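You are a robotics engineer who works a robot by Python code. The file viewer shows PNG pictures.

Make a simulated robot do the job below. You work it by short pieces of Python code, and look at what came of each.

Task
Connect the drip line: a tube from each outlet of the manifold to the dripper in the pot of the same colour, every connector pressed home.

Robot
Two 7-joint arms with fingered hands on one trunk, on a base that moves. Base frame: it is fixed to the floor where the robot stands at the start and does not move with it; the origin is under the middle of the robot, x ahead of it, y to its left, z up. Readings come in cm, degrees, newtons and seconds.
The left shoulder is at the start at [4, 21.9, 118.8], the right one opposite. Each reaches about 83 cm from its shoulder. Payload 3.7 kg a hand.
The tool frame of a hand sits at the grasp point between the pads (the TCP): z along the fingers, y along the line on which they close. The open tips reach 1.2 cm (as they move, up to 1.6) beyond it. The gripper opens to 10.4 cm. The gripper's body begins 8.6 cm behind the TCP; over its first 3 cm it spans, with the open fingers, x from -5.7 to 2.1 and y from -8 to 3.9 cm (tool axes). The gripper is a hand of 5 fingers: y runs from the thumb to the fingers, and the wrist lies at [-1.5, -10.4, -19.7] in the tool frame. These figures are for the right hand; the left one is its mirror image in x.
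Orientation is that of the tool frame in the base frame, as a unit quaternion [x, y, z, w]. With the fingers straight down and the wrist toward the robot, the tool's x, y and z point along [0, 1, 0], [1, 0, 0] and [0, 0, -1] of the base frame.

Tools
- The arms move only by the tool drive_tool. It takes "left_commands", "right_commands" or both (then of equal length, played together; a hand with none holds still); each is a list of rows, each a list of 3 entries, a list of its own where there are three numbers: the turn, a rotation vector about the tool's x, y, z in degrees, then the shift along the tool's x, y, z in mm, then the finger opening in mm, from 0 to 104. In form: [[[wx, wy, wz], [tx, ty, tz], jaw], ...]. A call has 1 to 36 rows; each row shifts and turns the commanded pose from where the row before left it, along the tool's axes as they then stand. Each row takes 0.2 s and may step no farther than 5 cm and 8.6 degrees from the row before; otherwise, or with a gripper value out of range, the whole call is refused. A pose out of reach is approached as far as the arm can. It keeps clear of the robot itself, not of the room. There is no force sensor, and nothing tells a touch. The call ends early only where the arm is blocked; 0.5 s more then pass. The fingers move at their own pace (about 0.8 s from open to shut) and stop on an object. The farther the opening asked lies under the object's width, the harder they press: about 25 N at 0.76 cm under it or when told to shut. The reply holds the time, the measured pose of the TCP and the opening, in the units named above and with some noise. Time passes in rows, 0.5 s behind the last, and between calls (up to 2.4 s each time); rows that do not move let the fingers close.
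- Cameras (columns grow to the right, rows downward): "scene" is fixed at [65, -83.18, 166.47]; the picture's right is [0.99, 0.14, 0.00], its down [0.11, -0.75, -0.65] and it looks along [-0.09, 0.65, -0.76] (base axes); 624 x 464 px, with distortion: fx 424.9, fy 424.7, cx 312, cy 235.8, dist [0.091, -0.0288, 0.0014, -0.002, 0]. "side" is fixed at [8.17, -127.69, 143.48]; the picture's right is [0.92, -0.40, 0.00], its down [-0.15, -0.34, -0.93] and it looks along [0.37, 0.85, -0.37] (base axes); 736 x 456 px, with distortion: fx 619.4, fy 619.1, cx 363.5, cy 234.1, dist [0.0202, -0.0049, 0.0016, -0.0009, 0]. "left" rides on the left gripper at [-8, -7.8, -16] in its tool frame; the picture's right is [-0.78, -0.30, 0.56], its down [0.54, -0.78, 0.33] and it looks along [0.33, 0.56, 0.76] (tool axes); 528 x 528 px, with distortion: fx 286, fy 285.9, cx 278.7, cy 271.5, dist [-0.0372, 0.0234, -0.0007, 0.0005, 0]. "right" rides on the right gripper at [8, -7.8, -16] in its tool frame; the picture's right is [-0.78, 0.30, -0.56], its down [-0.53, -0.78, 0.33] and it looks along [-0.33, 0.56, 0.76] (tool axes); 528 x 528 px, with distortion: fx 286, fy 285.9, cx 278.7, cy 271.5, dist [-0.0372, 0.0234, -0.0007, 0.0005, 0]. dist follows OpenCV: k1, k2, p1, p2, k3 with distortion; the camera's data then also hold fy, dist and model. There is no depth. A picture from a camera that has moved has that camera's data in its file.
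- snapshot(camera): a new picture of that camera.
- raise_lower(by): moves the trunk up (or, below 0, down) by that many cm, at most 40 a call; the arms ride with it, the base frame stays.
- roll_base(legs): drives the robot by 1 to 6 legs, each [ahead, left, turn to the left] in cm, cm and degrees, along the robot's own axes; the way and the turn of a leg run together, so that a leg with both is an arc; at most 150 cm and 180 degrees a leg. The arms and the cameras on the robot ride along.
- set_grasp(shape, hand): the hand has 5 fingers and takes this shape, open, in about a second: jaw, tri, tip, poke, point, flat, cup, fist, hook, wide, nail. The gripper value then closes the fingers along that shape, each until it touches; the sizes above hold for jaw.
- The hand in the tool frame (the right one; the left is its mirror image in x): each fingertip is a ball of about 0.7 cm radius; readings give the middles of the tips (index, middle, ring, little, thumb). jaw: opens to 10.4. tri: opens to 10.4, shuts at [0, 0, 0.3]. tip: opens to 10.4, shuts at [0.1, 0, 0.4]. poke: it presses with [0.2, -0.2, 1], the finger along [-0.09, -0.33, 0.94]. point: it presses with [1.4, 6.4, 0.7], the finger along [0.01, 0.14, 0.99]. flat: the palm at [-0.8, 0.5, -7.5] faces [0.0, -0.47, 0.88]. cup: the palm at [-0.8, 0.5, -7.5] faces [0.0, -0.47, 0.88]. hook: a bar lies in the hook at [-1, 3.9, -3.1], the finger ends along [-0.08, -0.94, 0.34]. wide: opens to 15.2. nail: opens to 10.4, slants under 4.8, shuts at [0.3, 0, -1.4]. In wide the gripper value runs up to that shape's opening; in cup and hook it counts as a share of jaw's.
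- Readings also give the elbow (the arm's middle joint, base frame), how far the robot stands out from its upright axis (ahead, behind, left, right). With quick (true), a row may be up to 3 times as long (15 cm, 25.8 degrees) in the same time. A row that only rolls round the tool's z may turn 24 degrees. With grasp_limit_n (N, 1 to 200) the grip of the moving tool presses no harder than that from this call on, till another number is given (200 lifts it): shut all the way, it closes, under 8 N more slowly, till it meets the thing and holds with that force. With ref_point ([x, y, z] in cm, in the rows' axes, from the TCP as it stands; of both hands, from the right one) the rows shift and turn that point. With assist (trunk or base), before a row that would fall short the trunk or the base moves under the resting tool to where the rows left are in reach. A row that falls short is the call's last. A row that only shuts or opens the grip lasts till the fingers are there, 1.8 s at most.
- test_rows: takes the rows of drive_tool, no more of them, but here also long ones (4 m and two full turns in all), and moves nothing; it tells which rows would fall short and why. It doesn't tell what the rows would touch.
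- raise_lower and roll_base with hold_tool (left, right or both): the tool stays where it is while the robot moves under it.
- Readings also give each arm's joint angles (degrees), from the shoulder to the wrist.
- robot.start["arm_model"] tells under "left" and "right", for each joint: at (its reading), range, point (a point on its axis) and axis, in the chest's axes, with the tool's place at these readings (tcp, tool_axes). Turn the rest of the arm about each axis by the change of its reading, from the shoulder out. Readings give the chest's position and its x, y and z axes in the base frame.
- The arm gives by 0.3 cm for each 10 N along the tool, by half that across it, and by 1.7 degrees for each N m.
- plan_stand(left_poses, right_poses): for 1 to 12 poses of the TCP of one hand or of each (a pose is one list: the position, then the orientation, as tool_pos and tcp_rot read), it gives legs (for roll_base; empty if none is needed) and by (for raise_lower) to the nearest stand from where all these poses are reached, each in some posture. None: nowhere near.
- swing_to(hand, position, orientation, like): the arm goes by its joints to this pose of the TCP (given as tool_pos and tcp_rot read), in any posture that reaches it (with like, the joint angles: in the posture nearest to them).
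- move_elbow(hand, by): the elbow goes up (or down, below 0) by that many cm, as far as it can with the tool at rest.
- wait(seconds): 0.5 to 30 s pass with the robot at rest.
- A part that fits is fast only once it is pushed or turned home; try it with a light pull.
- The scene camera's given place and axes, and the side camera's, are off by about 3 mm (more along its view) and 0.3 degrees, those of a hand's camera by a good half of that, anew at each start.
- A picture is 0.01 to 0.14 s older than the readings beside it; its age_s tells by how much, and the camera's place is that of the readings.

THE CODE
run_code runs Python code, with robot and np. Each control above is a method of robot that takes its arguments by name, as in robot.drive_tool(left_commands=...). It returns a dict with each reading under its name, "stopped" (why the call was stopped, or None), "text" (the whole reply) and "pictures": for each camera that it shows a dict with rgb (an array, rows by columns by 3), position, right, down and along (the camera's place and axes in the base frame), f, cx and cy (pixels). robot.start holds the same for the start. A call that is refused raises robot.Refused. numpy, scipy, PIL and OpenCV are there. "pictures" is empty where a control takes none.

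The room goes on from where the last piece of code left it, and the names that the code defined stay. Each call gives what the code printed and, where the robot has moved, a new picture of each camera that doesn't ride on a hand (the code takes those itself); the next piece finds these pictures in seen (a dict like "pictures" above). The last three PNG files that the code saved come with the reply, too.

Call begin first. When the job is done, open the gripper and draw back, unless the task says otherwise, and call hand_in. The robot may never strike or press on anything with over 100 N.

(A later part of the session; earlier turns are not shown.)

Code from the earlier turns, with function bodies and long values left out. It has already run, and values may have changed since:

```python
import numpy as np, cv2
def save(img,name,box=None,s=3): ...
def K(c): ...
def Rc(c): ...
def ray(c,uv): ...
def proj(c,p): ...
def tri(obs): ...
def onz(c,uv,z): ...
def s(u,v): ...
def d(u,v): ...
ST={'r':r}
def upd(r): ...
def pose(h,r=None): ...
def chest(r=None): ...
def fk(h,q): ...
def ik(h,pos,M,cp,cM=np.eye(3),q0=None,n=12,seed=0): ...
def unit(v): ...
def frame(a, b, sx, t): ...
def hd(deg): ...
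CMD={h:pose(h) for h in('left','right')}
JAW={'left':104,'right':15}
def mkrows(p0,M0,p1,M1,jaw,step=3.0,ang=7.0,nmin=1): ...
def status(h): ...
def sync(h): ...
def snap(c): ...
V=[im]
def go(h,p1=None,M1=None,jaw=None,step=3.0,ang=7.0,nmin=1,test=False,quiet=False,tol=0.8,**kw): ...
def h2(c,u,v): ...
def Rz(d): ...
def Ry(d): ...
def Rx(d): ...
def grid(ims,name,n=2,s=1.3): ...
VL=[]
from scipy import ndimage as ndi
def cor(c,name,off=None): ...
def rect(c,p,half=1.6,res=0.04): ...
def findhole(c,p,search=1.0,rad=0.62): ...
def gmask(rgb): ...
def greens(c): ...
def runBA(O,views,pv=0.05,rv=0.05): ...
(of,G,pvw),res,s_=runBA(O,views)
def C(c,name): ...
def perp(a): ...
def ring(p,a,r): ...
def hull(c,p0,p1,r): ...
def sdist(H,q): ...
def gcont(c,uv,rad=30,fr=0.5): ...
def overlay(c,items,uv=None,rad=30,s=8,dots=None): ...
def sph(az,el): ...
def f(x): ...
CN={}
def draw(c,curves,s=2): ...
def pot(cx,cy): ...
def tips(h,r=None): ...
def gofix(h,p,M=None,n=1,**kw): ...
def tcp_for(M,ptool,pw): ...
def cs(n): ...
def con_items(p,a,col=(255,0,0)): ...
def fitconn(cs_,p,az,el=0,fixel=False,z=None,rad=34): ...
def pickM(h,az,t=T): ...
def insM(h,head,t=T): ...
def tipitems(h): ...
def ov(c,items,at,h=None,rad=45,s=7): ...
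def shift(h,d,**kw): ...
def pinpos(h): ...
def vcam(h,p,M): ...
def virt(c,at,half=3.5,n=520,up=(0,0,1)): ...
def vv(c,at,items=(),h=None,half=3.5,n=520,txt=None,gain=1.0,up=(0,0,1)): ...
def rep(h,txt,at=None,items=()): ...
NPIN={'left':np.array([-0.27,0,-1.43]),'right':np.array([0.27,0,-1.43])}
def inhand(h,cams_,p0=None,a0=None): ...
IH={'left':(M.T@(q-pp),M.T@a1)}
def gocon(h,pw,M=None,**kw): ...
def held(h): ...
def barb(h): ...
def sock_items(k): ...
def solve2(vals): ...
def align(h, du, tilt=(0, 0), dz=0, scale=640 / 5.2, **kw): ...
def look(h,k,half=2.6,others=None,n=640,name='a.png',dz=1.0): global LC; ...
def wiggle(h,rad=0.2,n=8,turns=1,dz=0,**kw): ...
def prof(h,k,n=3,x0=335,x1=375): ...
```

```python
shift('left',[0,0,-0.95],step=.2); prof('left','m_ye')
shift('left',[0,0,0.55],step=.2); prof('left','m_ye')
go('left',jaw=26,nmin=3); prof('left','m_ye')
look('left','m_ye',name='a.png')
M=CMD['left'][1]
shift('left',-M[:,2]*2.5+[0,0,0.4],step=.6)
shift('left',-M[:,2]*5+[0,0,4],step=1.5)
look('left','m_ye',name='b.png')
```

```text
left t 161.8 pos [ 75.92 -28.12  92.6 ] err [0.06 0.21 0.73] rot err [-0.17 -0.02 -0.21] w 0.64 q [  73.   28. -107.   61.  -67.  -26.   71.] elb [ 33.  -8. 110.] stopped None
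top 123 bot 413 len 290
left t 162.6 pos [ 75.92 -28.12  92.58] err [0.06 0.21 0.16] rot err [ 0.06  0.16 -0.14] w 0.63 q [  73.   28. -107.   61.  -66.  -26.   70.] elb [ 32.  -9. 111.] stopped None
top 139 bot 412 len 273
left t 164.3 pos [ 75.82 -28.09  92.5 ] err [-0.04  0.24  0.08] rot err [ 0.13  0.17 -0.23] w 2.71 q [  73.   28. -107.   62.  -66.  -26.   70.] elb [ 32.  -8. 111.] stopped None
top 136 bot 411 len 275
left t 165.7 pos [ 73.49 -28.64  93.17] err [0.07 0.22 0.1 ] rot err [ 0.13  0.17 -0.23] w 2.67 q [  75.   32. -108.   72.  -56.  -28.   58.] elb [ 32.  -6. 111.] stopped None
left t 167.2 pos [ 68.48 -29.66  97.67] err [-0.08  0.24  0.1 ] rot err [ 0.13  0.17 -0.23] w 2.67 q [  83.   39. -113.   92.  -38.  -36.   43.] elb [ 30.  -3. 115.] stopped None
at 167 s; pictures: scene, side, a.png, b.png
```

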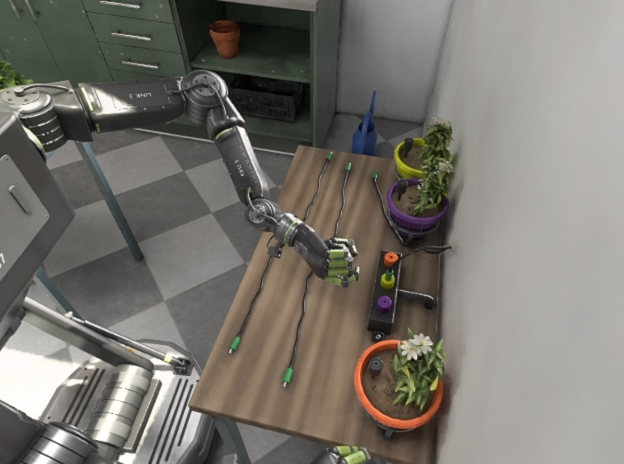

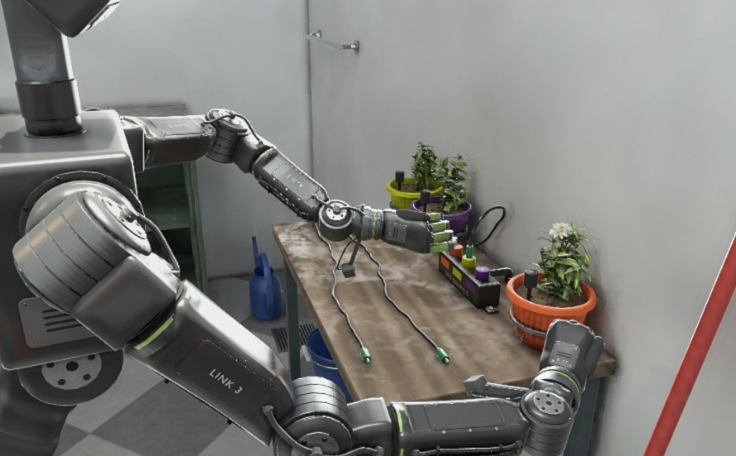

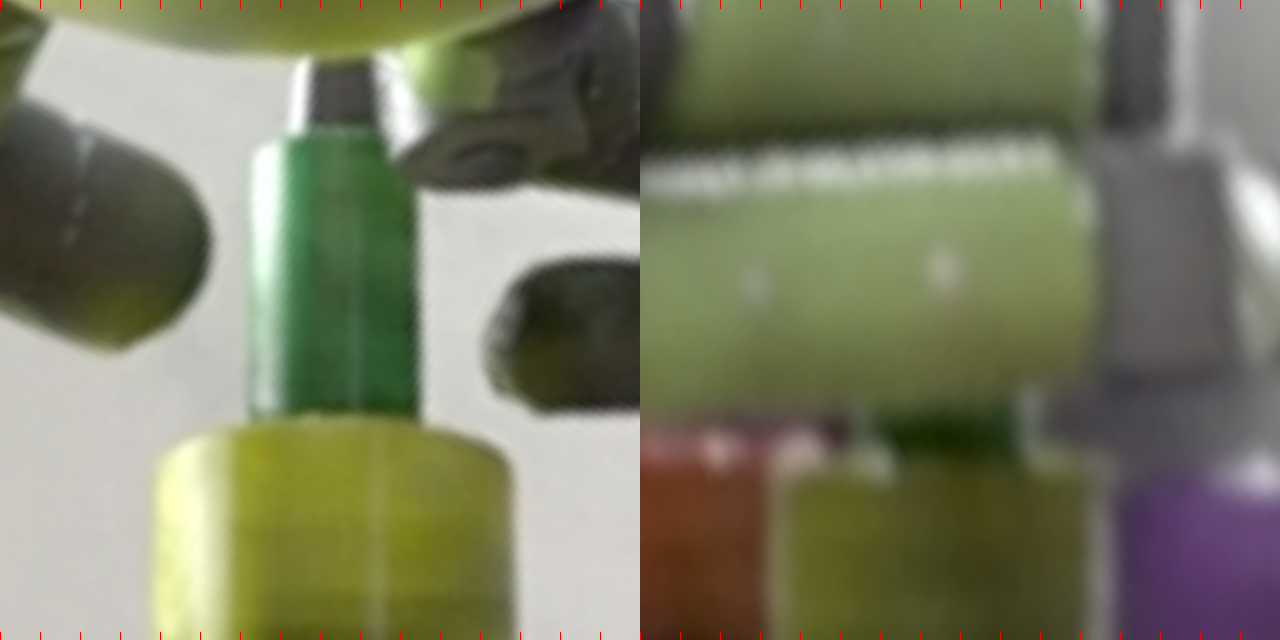

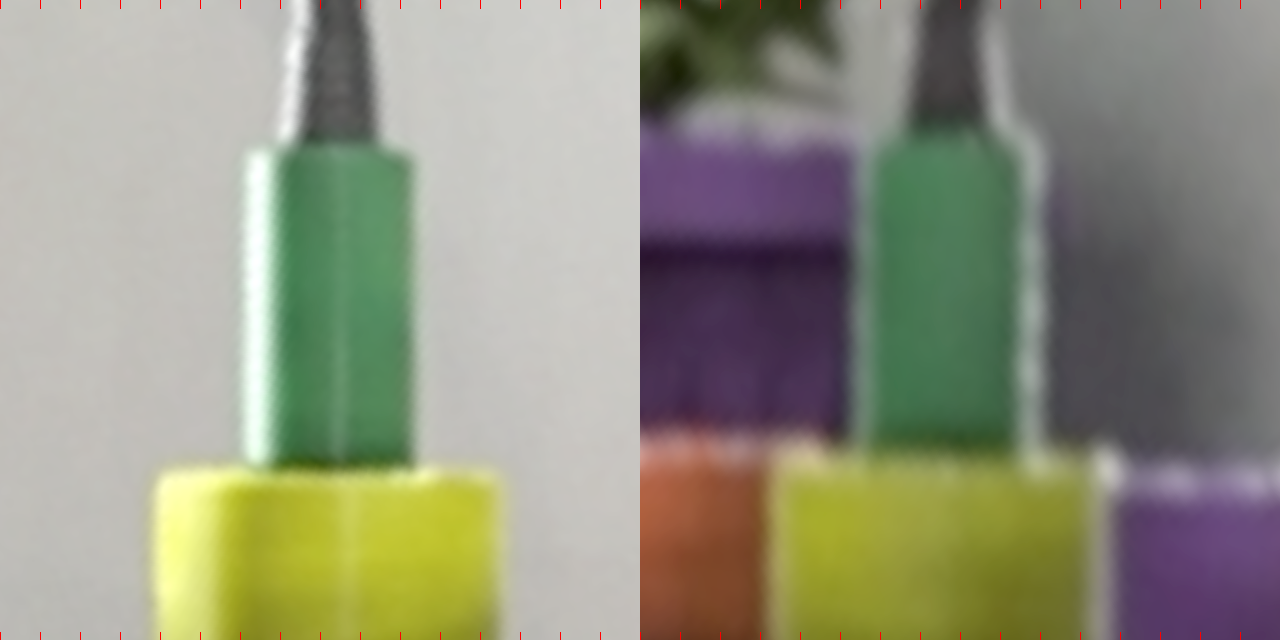

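```python
CAMT={h:np.mean([pose(h,v['r'])[1].T@(v['position']-pose(h,v['r'])[0]) for v in vs_],0) for h,vs_ in (('right',V),('left',VL))}; print(CAMT)
CAMT={'right':np.array([8,-7.8,-16.]),'left':np.array([-8,-7.8,-16.])}
def cc(h):
    im=snap(h); v=vcam(h,*CMD[h]); v['rgb']=im['rgb']; return cor(v,h)
BIAS={'left':np.array([0.05,0.12,0.25]),'right':np.array([0.1,0.05,0.0])}
def pin_cmd(h): return CMD[h][0]+CMD[h][1]@NPIN[h]
def hover(h,p,az,t,dz=2.2,jaw=22,via=None):
    Mp=pickM(h,az,t); p=np.array(p)-BIAS[h]
    pw=tcp_for(Mp,NPIN[h],p+[0,0,9])
    if not go(h,pw,Mp,test=True): return
    go(h,pw,Mp,jaw=jaw,step=2.5)
    go(h,tcp_for(Mp,NPIN[h],p+[0,0,dz]),Mp,step=1.5)
    c=cc(h); q,an=fitconn([c],p,az,0,True,p[2]); print('seen',q,an,'expected',p,az)
    a=sph(*np.radians(an)); c2=cs('scene')
    grid([vv(c,q+[0,0,1],con_items(q,a),None,half=5),vv(c2,q+BIAS[h],con_items(q+BIAS[h],a),h,half=9)],'a.png',2,1)
    return q,an[0]
go('left',[60,-36,103],step=2.5)
q,az=hover('left',CN['Br'][0],-96,14)
```

```text
{'right': array([  8.01,  -7.66, -16.05]), 'left': array([ -8.07,  -7.81, -16.04])}
left t 168.7 pos [ 60.11 -35.81 103.29] err [0.11 0.19 0.29] rot err [ 0.13  0.17 -0.23] w 2.67 q [  91.   38. -115.  114.  -20.  -54.   26.] elb [ 31.  -4. 119.] stopped None
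every row is in reach
left fingertips at the last pose, as now bent (base frame): [[58.3, -49.8, 93.8], [56.0, -47.7, 96.8], [55.9, -45.9, 97.1], [56.0, -44.6, 97.6], [54.1, -49.3, 93.9]]
left t 173.1 pos [ 56.19 -49.65  92.34] err [-0.1   0.28  0.07] rot err [-0.22  0.46 -0.34] w 2.14 q [ 70.  15. -77.  88.  42. -70.  72.] elb [ 34. -16. 109.] stopped None
left t 174.6 pos [ 56.17 -49.85  85.66] err [-0.12  0.08  0.19] rot err [-0.22  0.46 -0.34] w 2.14 q [ 64.  14. -80.  83.  36. -62.  73.] elb [ 33. -16. 105.] stopped None
seen [ 56.44 -49.88  84.72] [-96.7   0. ] expected [ 56.29 -49.85  84.72] -96
at 175 s; pictures: scene, side, a.png
```

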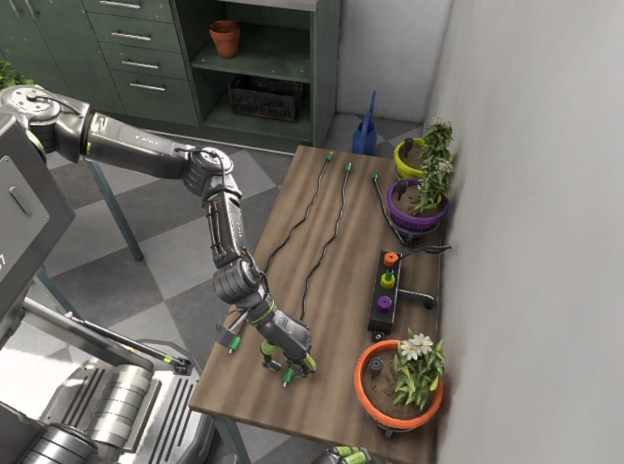

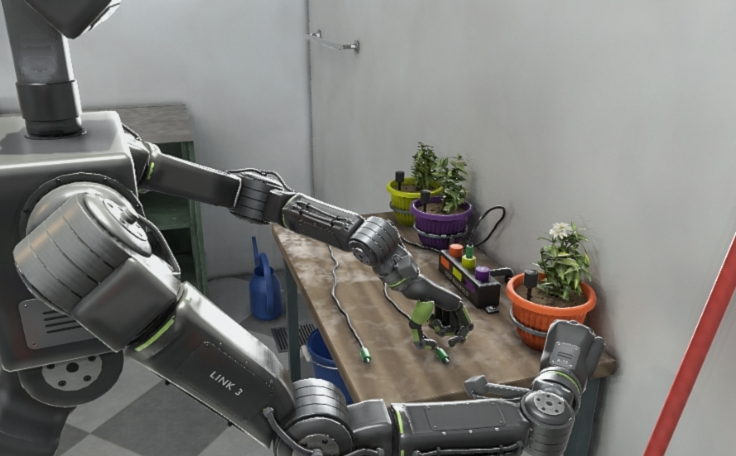

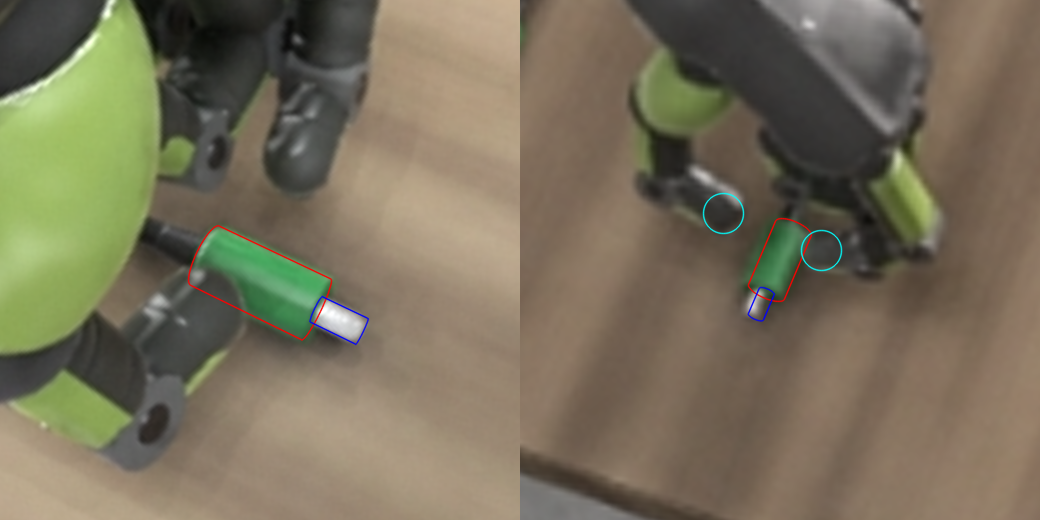

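```python
def grab(h,q,az,t,z=84.52,back=0.1):
    Mp=pickM(h,az,t); g=np.array([q[0],q[1],z])-hd(az)*back
    go(h,tcp_for(Mp,NPIN[h],g+[0,0,1.2]),Mp,step=1,quiet=True)
    go(h,tcp_for(Mp,NPIN[h],g),Mp,step=.3)
    tl=[vv(cc(h),pin_cmd(h),half=3.5,txt='down')]
    go(h,jaw=0,nmin=4,grasp_limit_n=5)
    shift(h,[0,0,0.5],step=.5)
    go(h,jaw=0,nmin=3,grasp_limit_n=12)
    tl.append(vv(cc(h),pin_cmd(h),half=3.5,txt='12N'))
    if ST['r'][h+'_width']>0.45:
        go(h,jaw=0,nmin=3,grasp_limit_n=22)
        shift(h,[0,0,2.5],step=.7)
    c=cc(h); a=hd(az); p0,M=CMD[h]; g=pin_cmd(h)+a*back
    IH[h]=(M.T@(g-p0),M.T@a); print(IH[h],ST['r'][h+'_fingertips'])
    tl.append(vv(c,g,con_items(g,a),half=3.5,txt='lift'))
    grid(tl,'a.png',3,1)
grab('left',q,az,14)
```

```text
left t 176.6 pos [ 56.54 -49.74  83.28] err [0.1  0.13 0.21] rot err [ 0.01  0.15 -0.1 ] w 2.14 q [ 62.  14. -81.  81.  34. -59.  72.] elb [ 33. -16. 105.] stopped None
left t 177.9 pos [ 56.16 -49.59  83.23] err [-0.28  0.28  0.16] rot err [ 0.01  0.15 -0.1 ] w 0.92 q [ 62.  14. -81.  81.  34. -59.  73.] elb [ 33. -16. 104.] stopped None
left t 178.6 pos [ 56.29 -49.65  83.74] err [-0.15  0.22  0.17] rot err [ 0.01  0.15 -0.1 ] w 0.88 q [ 62.  14. -81.  82.  34. -60.  72.] elb [ 33. -16. 105.] stopped None
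left t 179.3 pos [ 56.32 -49.64  83.77] err [-0.12  0.23  0.2 ] rot err [ 0.01  0.15 -0.1 ] w 0.79 q [ 62.  14. -81.  82.  34. -60.  72.] elb [ 33. -16. 105.] stopped None
left t 180.0 pos [ 56.31 -49.65  83.77] err [-0.13  0.22  0.2 ] rot err [ 0.01  0.15 -0.1 ] w 0.73 q [ 62.  14. -81.  82.  34. -60.  72.] elb [ 33. -16. 105.] stopped None
left t 181.1 pos [ 56.34 -49.52  86.18] err [-0.1   0.35  0.11] rot err [-0.07  0.07 -0.09] w 0.69 q [ 64.  14. -79.  84.  36. -63.  72.] elb [ 33. -16. 106.] stopped None
(array([-0.37,  0.  , -1.41]), array([-0.97,  0.  ,  0.24])) [[-0.34, 1.01, -1.34], [0.78, -0.14, -5.95], [2.51, -0.47, -6.63], [3.68, -0.58, -7.16], [-0.3, -1.2, -1.56]]
at 181 s; pictures: scene, side, a.png
```

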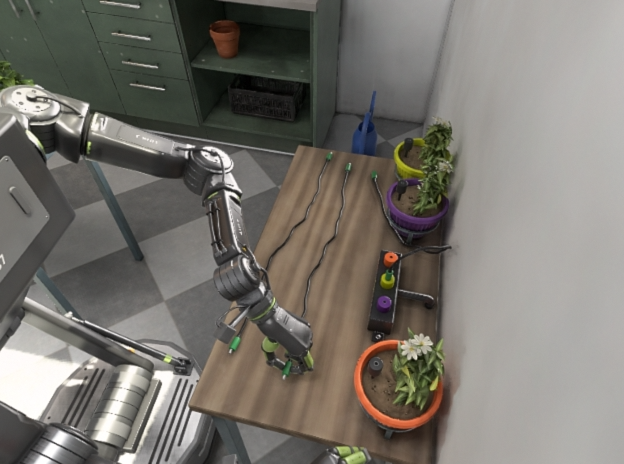

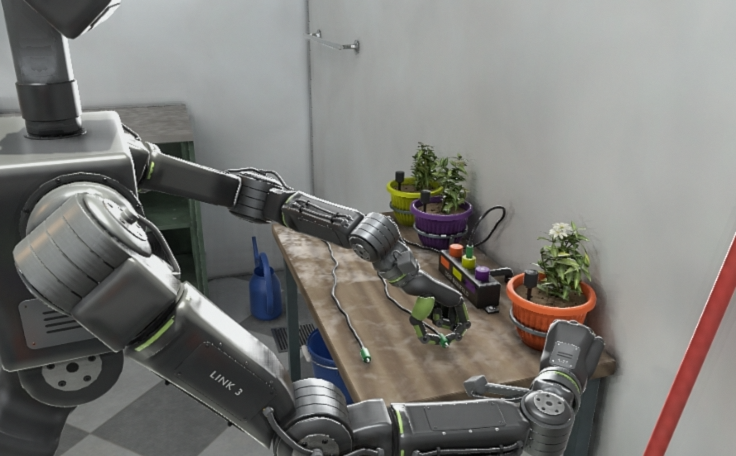

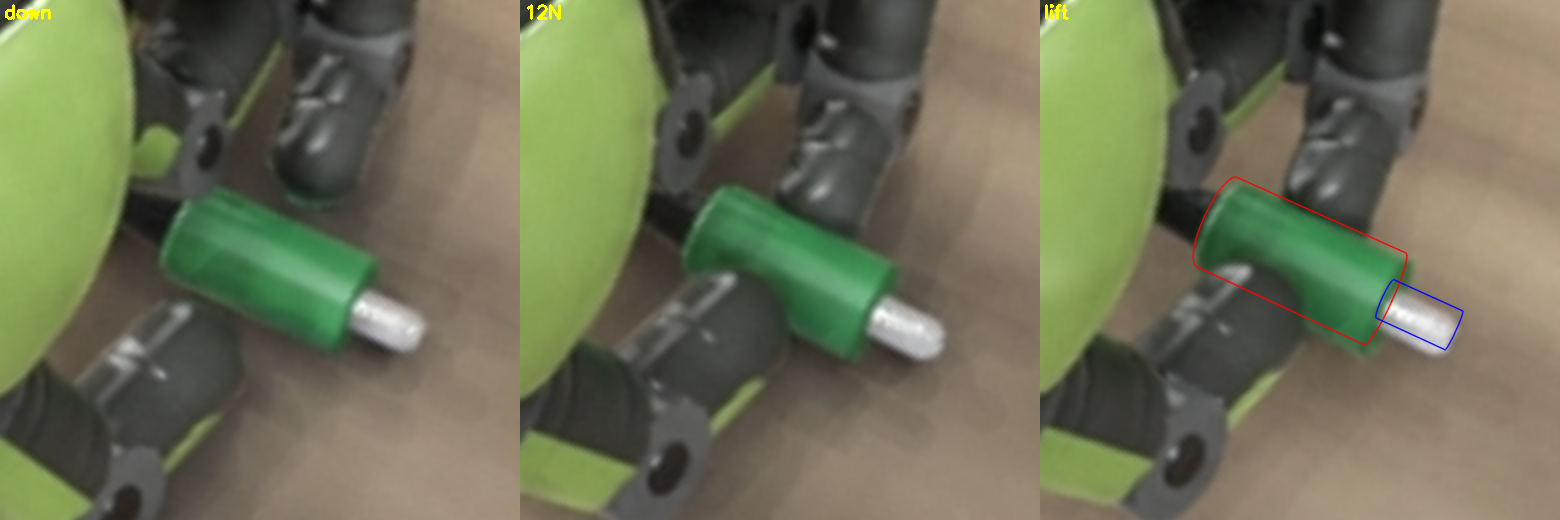

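```python
gocon('left',[58,-49,96],step=1.5)
Mi=insM('left',22,12)
if gocon('left',[62,-44,102],Mi,test=True): gocon('left',[62,-44,102],Mi,step=1.5,ang=5)
def barb_to(h,k,dz,M=None,off=(0,0),**kw):
    M=CMD[h][1] if M is None else M
    b=IH[h][0]+IH[h][1]*2.25
    return go(h,G[k]-BIAS[h]+[off[0],off[1],dz]-M@b,M,**kw)
barb_to('left','m_pu',5,off=(-1,-1),step=1.2)
barb_to('left','m_pu',1.0,step=.8)
look('left','m_pu',dz=1.6)
```

```text
left t 182.8 pos [ 58.05 -48.72  94.73] err [0.05 0.26 0.18] rot err [ 0.01  0.15 -0.1 ] w 0.68 q [ 72.  15. -75.  85.  45. -70.  68.] elb [ 35. -15. 110.] stopped None
every row is in reach
left fingertips at the last pose, as now bent (base frame): [[62.4, -44.6, 102.2], [58.0, -45.1, 104.2], [57.6, -44.9, 106.0], [57.4, -44.9, 107.3], [61.3, -42.7, 102.2]]
left t 187.7 pos [ 63.48 -43.11 102.09] err [0.13 0.35 0.02] rot err [-0.24  0.27 -0.34] w 0.66 q [  92.   18. -113.   99.   -2.  -64.   28.] elb [ 36. -14. 119.] stopped None
left t 190.8 pos [ 74.13 -34.52  98.34] err [-0.13  0.39  0.04] rot err [-0.18  0.45 -0.27] w 0.66 q [  87.   22. -113.   76.  -13.  -39.   35.] elb [ 35. -12. 116.] stopped None
left t 192.4 pos [ 75.33 -33.59  94.34] err [0.07 0.32 0.04] rot err [-0.18  0.45 -0.27] w 0.73 q [  82.   20. -113.   69.  -20.  -36.   41.] elb [ 35. -12. 114.] stopped None
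at 192 s; pictures: scene, side, a.png
```

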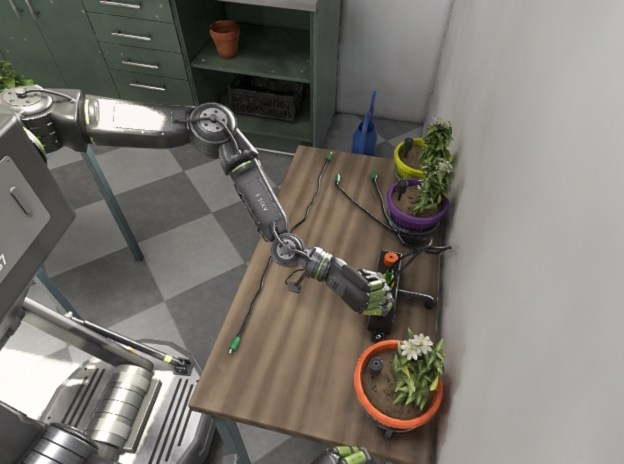

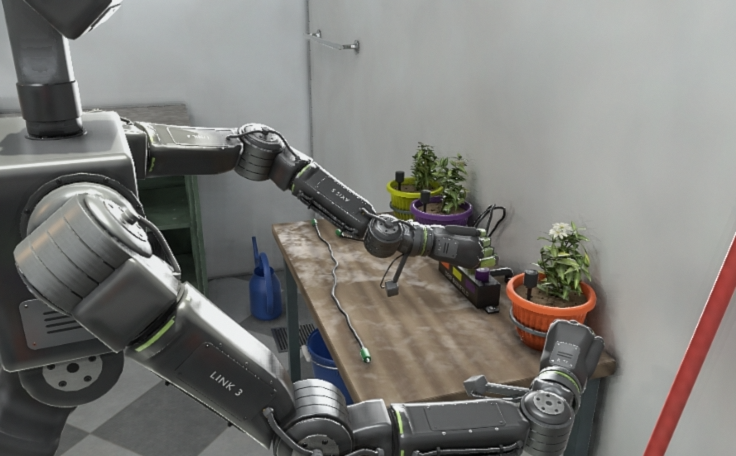

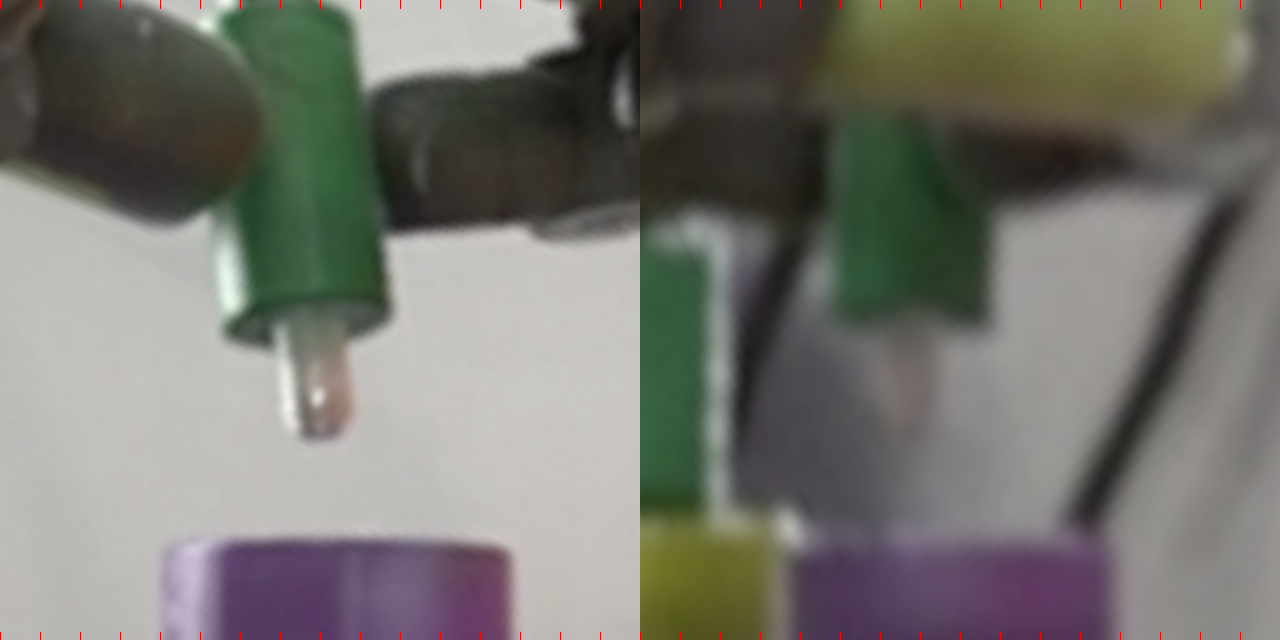

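```python
align('left',[-16,-47],[-6,0.5],dz=-0.45)
look('left','m_pu',dz=1.3); print(cc('left')['position'])
```

```text
offset [-0.36  0.15] lean [4.41 5.72]
left t 193.9 pos [ 75.45 -34.07  93.9 ] err [ 0.02  0.23 -0.08] rot err [-0.26  0.26 -0.32] w 0.68 q [  80.   18. -114.   66.  -26.  -40.   40.] elb [ 35. -13. 113.] stopped None
[ 57.01 -33.32  88.13]
at 194 s; pictures: scene, side, a.png
```

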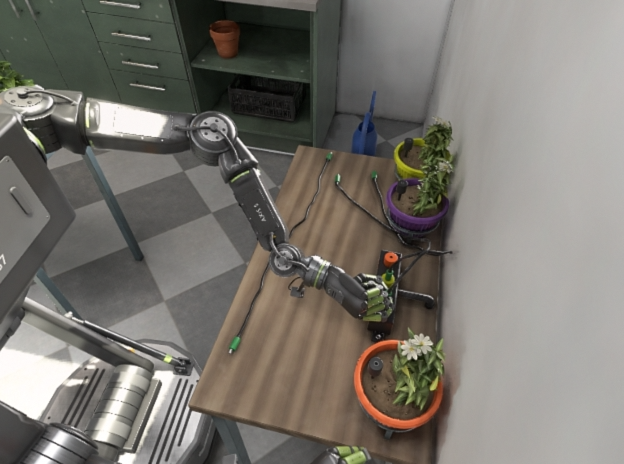

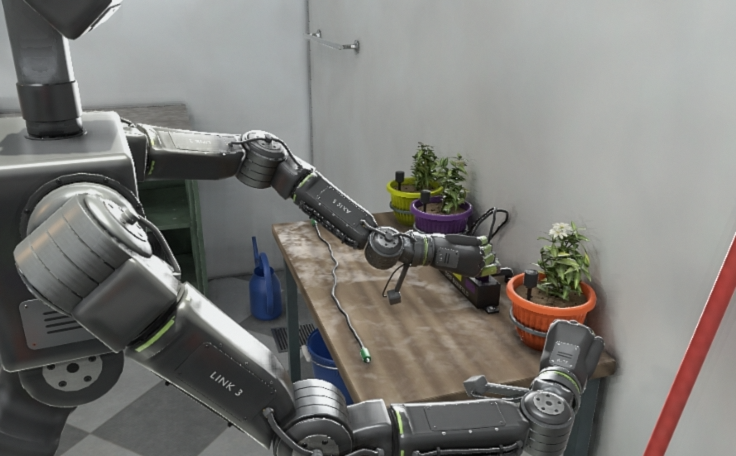

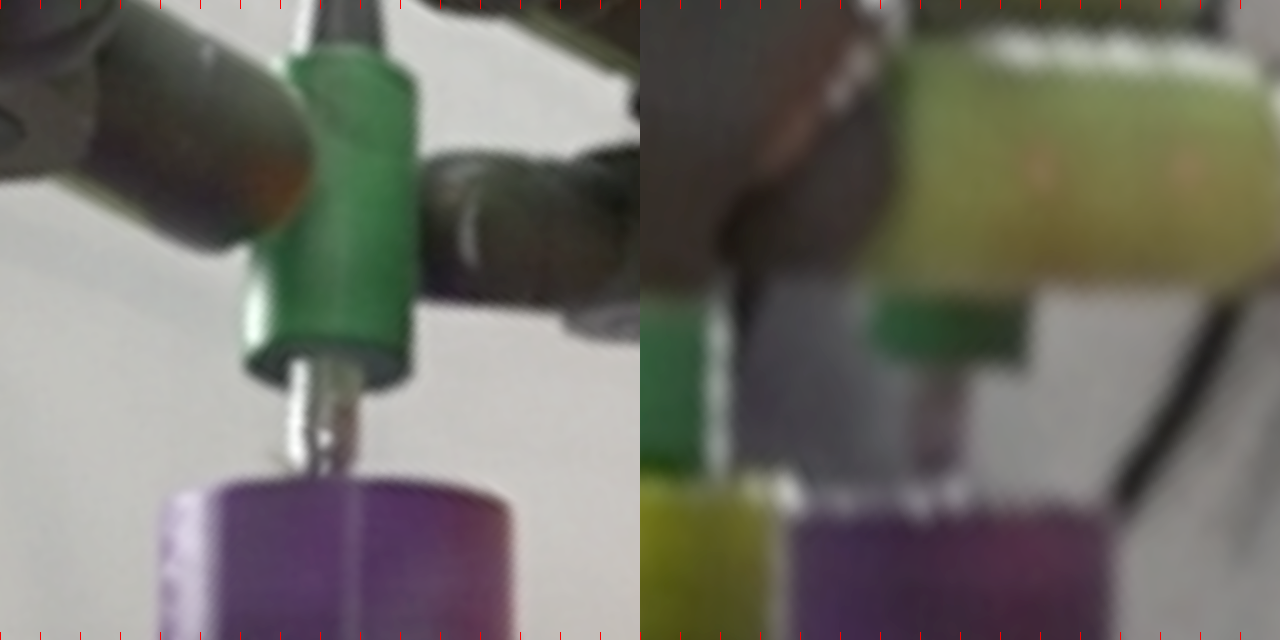

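```python
align('left',[-13,-14],[1.8,2.6],dz=0.1)
look('left','m_pu',dz=1.3,name='a.png'); print(cc('left')['position'])
```

```text
offset [-0.06  0.11] lean [ 1.83 -1.94]
left t 194.7 pos [ 75.36 -34.13  93.98] err [-0.06  0.2  -0.12] rot err [-0.06  0.49 -0.18] w 0.68 q [  78.   18. -113.   66.  -29.  -41.   42.] elb [ 35. -14. 112.] stopped None
[ 57.2  -33.56  87.63]
at 195 s; pictures: scene, side, a.png
```

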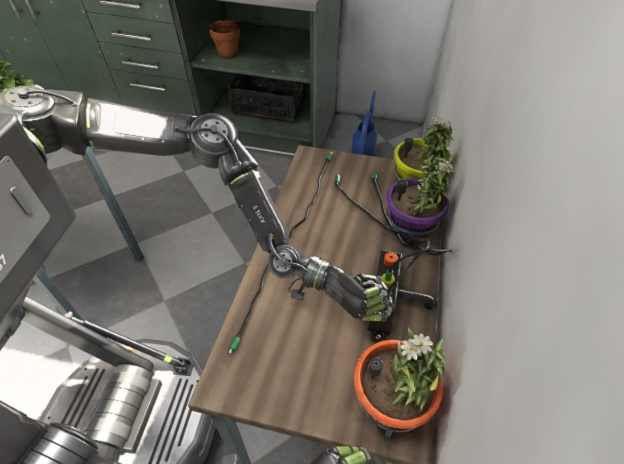

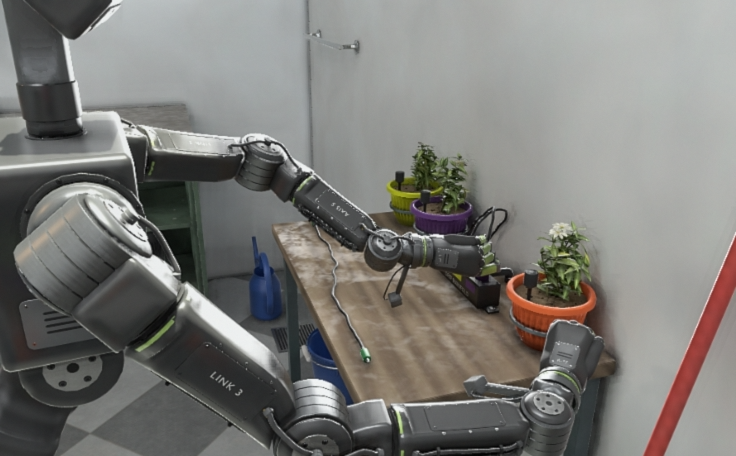

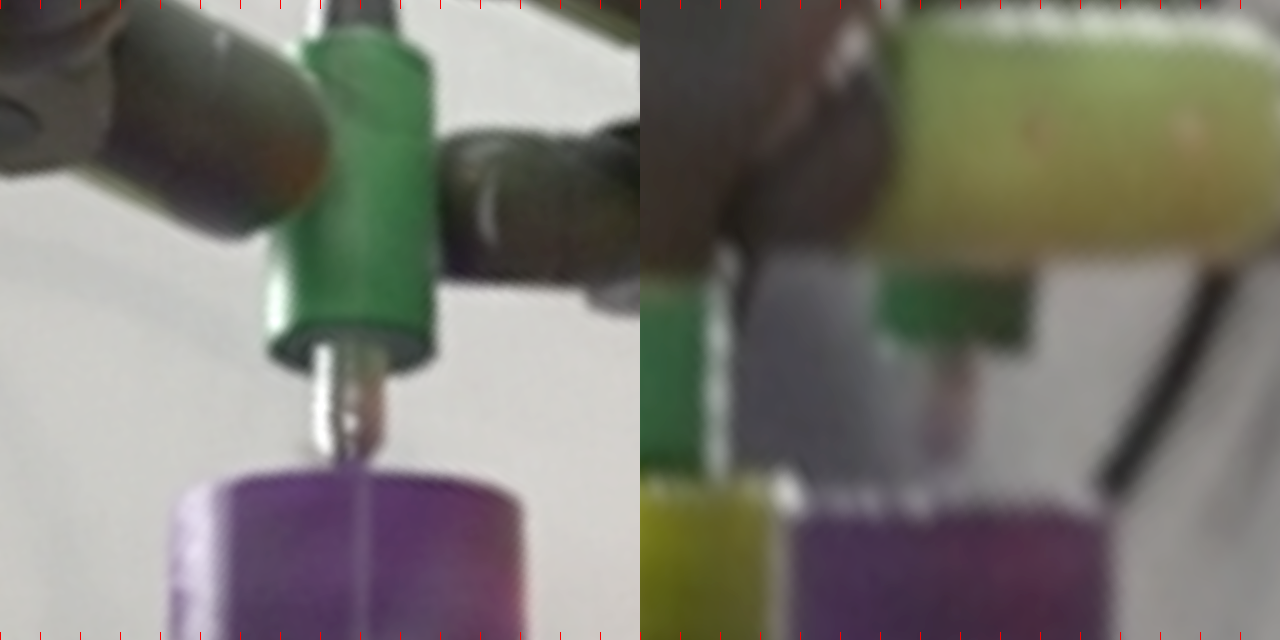

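```python
z_start=CMD['left'][0][2]
shift('left',[0,0,-0.7],step=.2)
look('left','m_pu',name='a.png')
wiggle('left',0.15,dz=-0.55,turns=2)
look('left','m_pu',name='b.png')
```

```text
left t 196.0 pos [ 75.3  -34.04  93.51] err [-0.12  0.29  0.11] rot err [ 0.12  0.37 -0.34] w 0.68 q [  78.   18. -113.   65.  -30.  -40.   43.] elb [ 35. -14. 111.] stopped None
left t 199.9 pos [ 75.32 -34.15  93.05] err [-0.1   0.18  0.2 ] rot err [-0.03  0.33 -0.18] w 0.63 q [  77.   18. -112.   64.  -31.  -40.   43.] elb [ 35. -14. 111.] stopped None
at 200 s; pictures: scene, side, a.png, b.png
```

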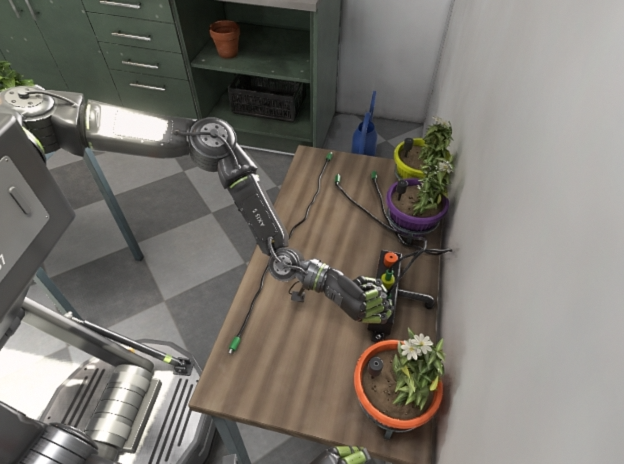

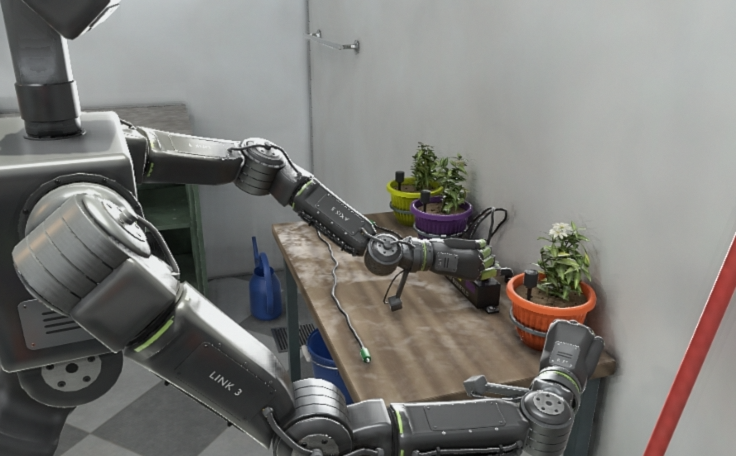

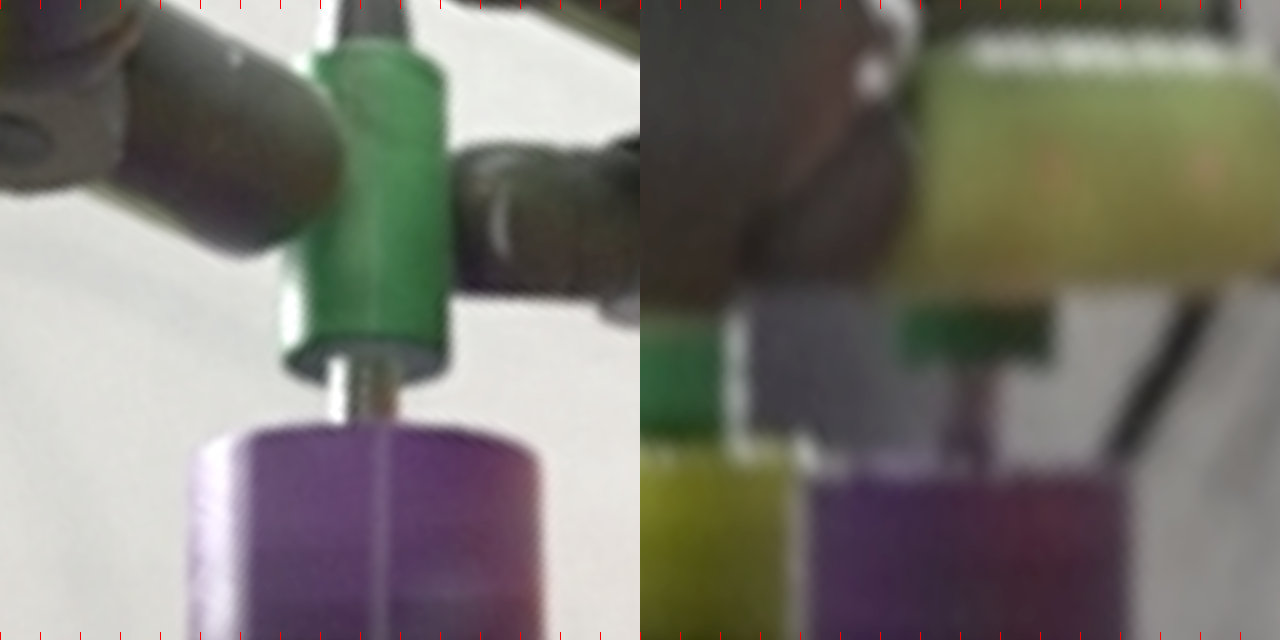

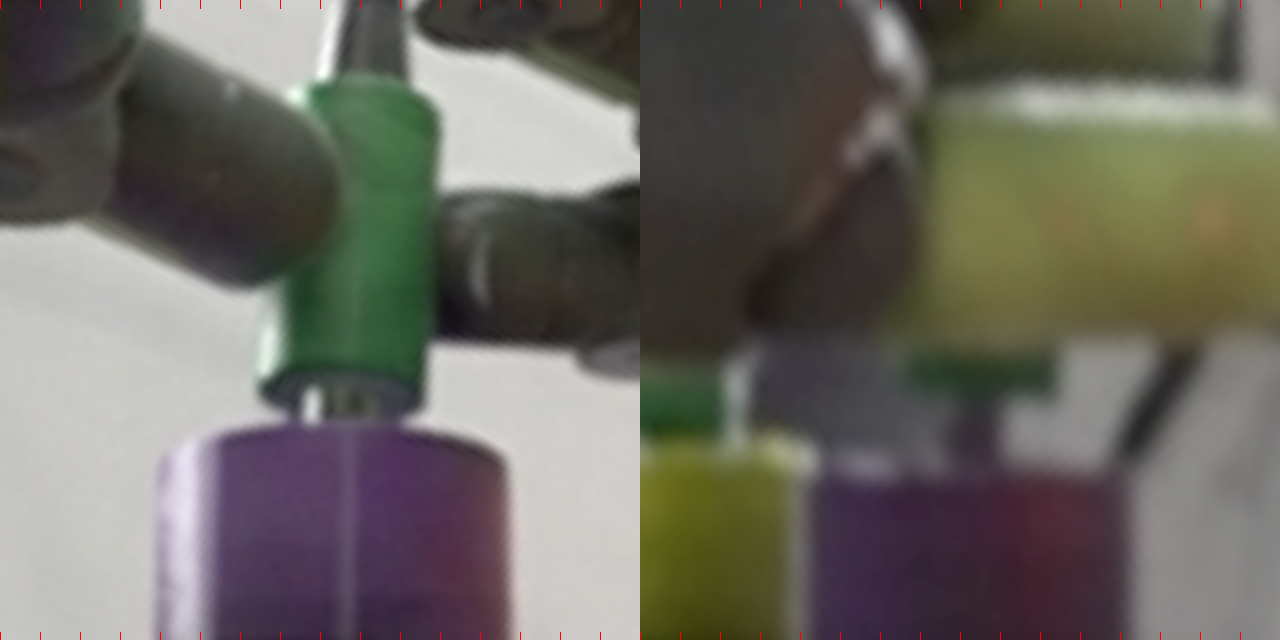

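```python
align('left',[15,5],[0,0],dz=0)
wiggle('left',0.2,dz=-0.5,turns=2)
look('left','m_pu',name='a.png')
wiggle('left',0.2,dz=-0.25,turns=1)
look('left','m_pu',name='b.png'); print(z_start-CMD['left'][0][2])
```

```text
offset [-0.03 -0.12] lean [0. 0.]
left t 200.4 pos [ 75.34 -34.11  93.05] err [-0.11  0.1   0.2 ] rot err [-0.03  0.33 -0.18] w 0.63 q [  77.   18. -112.   64.  -31.  -40.   43.] elb [ 35. -14. 111.] stopped None
left t 204.4 pos [ 75.38 -34.05  92.84] err [-0.07  0.16  0.49] rot err [-0.08  0.16 -0.09] w 0.61 q [  76.   18. -112.   63.  -32.  -40.   44.] elb [ 35. -14. 111.] stopped None
left t 206.6 pos [ 75.37 -34.01  92.54] err [-0.08  0.2   0.44] rot err [-0.23  0.05 -0.23] w 0.6 q [  75.   17. -112.   62.  -33.  -40.   44.] elb [ 35. -14. 111.] stopped None
2.0
at 207 s; pictures: scene, side, a.png, b.png
```

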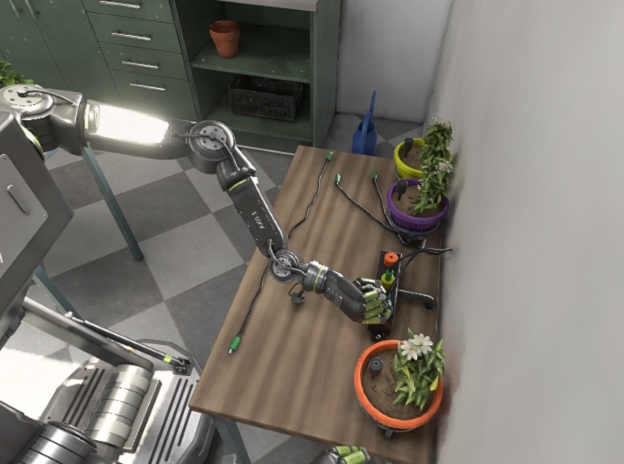

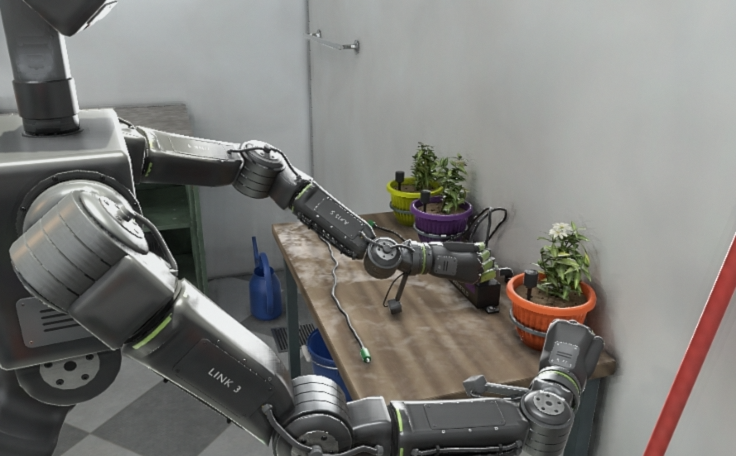

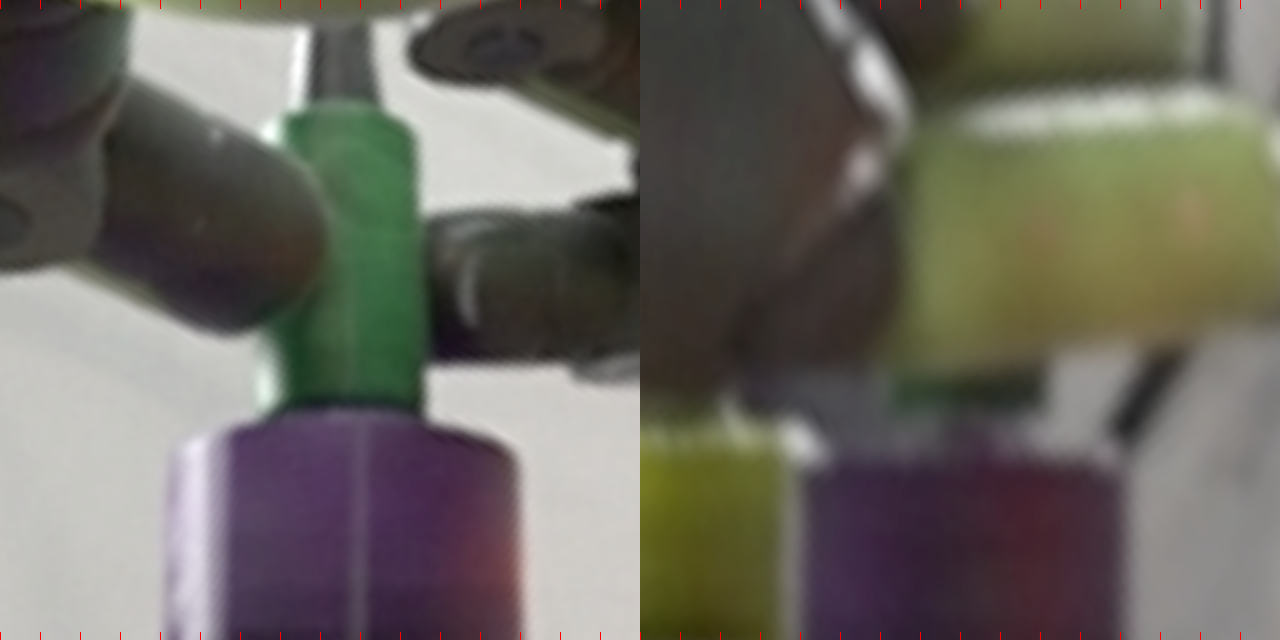

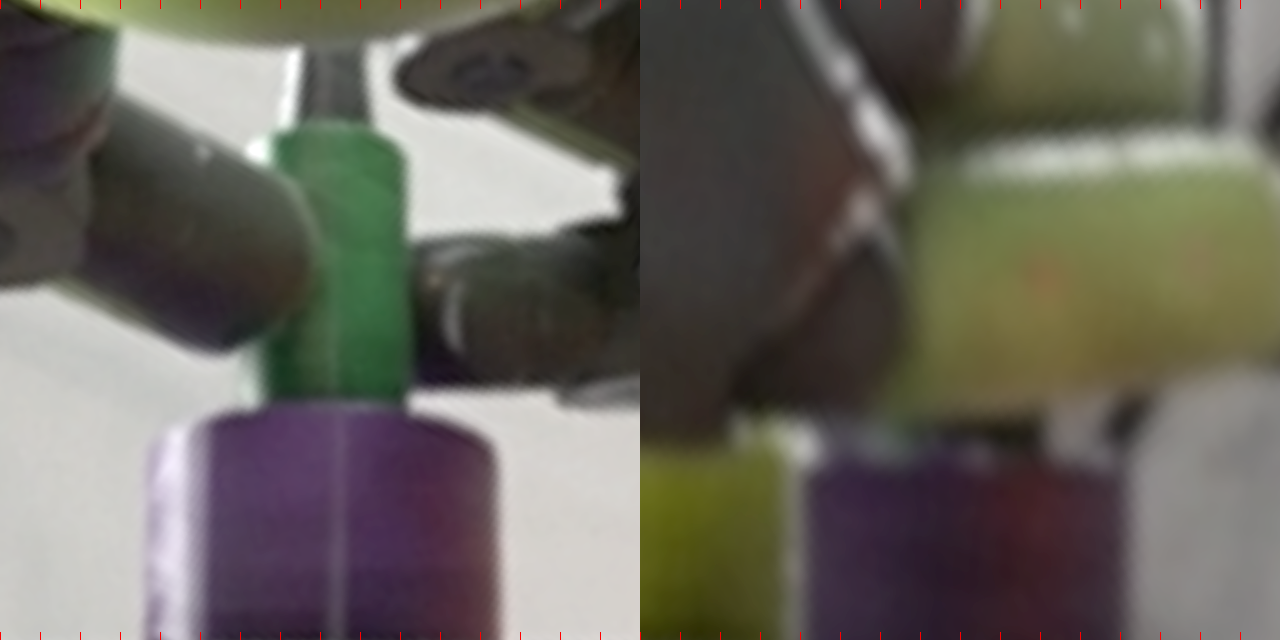

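```python
def prof(h,k,n=2,x0=315,x1=355,dz=1.0):
    ims=[virt(cc(h),G[k]-BIAS[h]+[0,0,dz],2.6,640)['rgb'].astype(float) for i in range(n)]
    a=np.mean(ims,0)[:,x0:x1].mean(1); g=(a[:,1]-a[:,0])/(a[:,1]+10)
    g=ndi.gaussian_filter1d(g,3); mid=np.median(g[180:300])
    top=240-np.argmax(g[240::-1]<mid*.5); bot=240+np.argmax(g[240:]<mid*.5); print('top',top,'bot',bot,'len',bot-top); return bot-top
def finish(h,k,press,ahead=0.2):
    prof(h,k)
    wiggle(h,0.12,dz=-ahead); prof(h,k)
    shift(h,[0,0,press+ahead+0.25],step=.2); prof(h,k); look(h,k,name='a.png')
    shift(h,[0,0,-0.9],step=.2); prof(h,k)
    shift(h,[0,0,0.55],step=.2)
def release(h,k,up=4):
    go(h,jaw=24,nmin=3)
    M=CMD[h][1]; zf=unit([M[0,2],M[1,2],0])
    shift(h,-zf*2.5+[0,0,0.7],step=.6)
    shift(h,-zf*5+[0,0,up],step=1.5)
    look(h,k,name='b.png')
finish('left','m_pu',0.62); release('left','m_pu')
```

```text
top 157 bot 438 len 281
left t 208.9 pos [ 75.35 -34.02  92.51] err [-0.1   0.19  0.61] rot err [-0.21 -0.03 -0.25] w 0.6 q [  75.   17. -112.   62.  -33.  -40.   44.] elb [ 35. -14. 110.] stopped None
top 178 bot 458 len 280
left t 210.6 pos [ 75.26 -33.93  92.86] err [-0.19  0.28 -0.11] rot err [-0.15  0.56 -0.08] w 0.62 q [  77.   18. -113.   64.  -31.  -41.   44.] elb [ 35. -14. 111.] stopped None
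top 87 bot 365 len 278
left t 212.1 pos [ 75.4  -33.92  92.65] err [-0.05  0.29  0.58] rot err [-0.14  0.07 -0.15] w 0.69 q [  76.   17. -113.   62.  -33.  -40.   45.] elb [ 35. -14. 111.] stopped None
top 170 bot 449 len 279
left t 212.9 pos [ 75.39 -33.93  92.66] err [-0.06  0.28  0.04] rot err [ 0.04  0.43 -0.09] w 0.68 q [  76.   18. -113.   63.  -32.  -40.   44.] elb [ 35. -14. 111.] stopped None
left t 214.6 pos [ 75.41 -33.92  92.62] err [-0.04  0.29  0.  ] rot err [-0.09  0.24 -0.08] w 2.43 q [  76.   18. -113.   63.  -32.  -41.   44.] elb [ 35. -14. 111.] stopped None
left t 216.0 pos [ 73.   -34.79  93.34] err [-0.14  0.37  0.02] rot err [-0.12  0.32 -0.25] w 2.43 q [  77.   20. -113.   72.  -29.  -45.   40.] elb [ 35. -13. 112.] stopped None
left t 217.4 pos [ 68.38 -36.83  97.27] err [-0.13  0.23 -0.05] rot err [-0.09  0.24 -0.08] w 2.43 q [  83.   23. -113.   88.  -20.  -55.   31.] elb [ 35. -11. 114.] stopped None
at 217 s; pictures: scene, side, a.png, b.png
```

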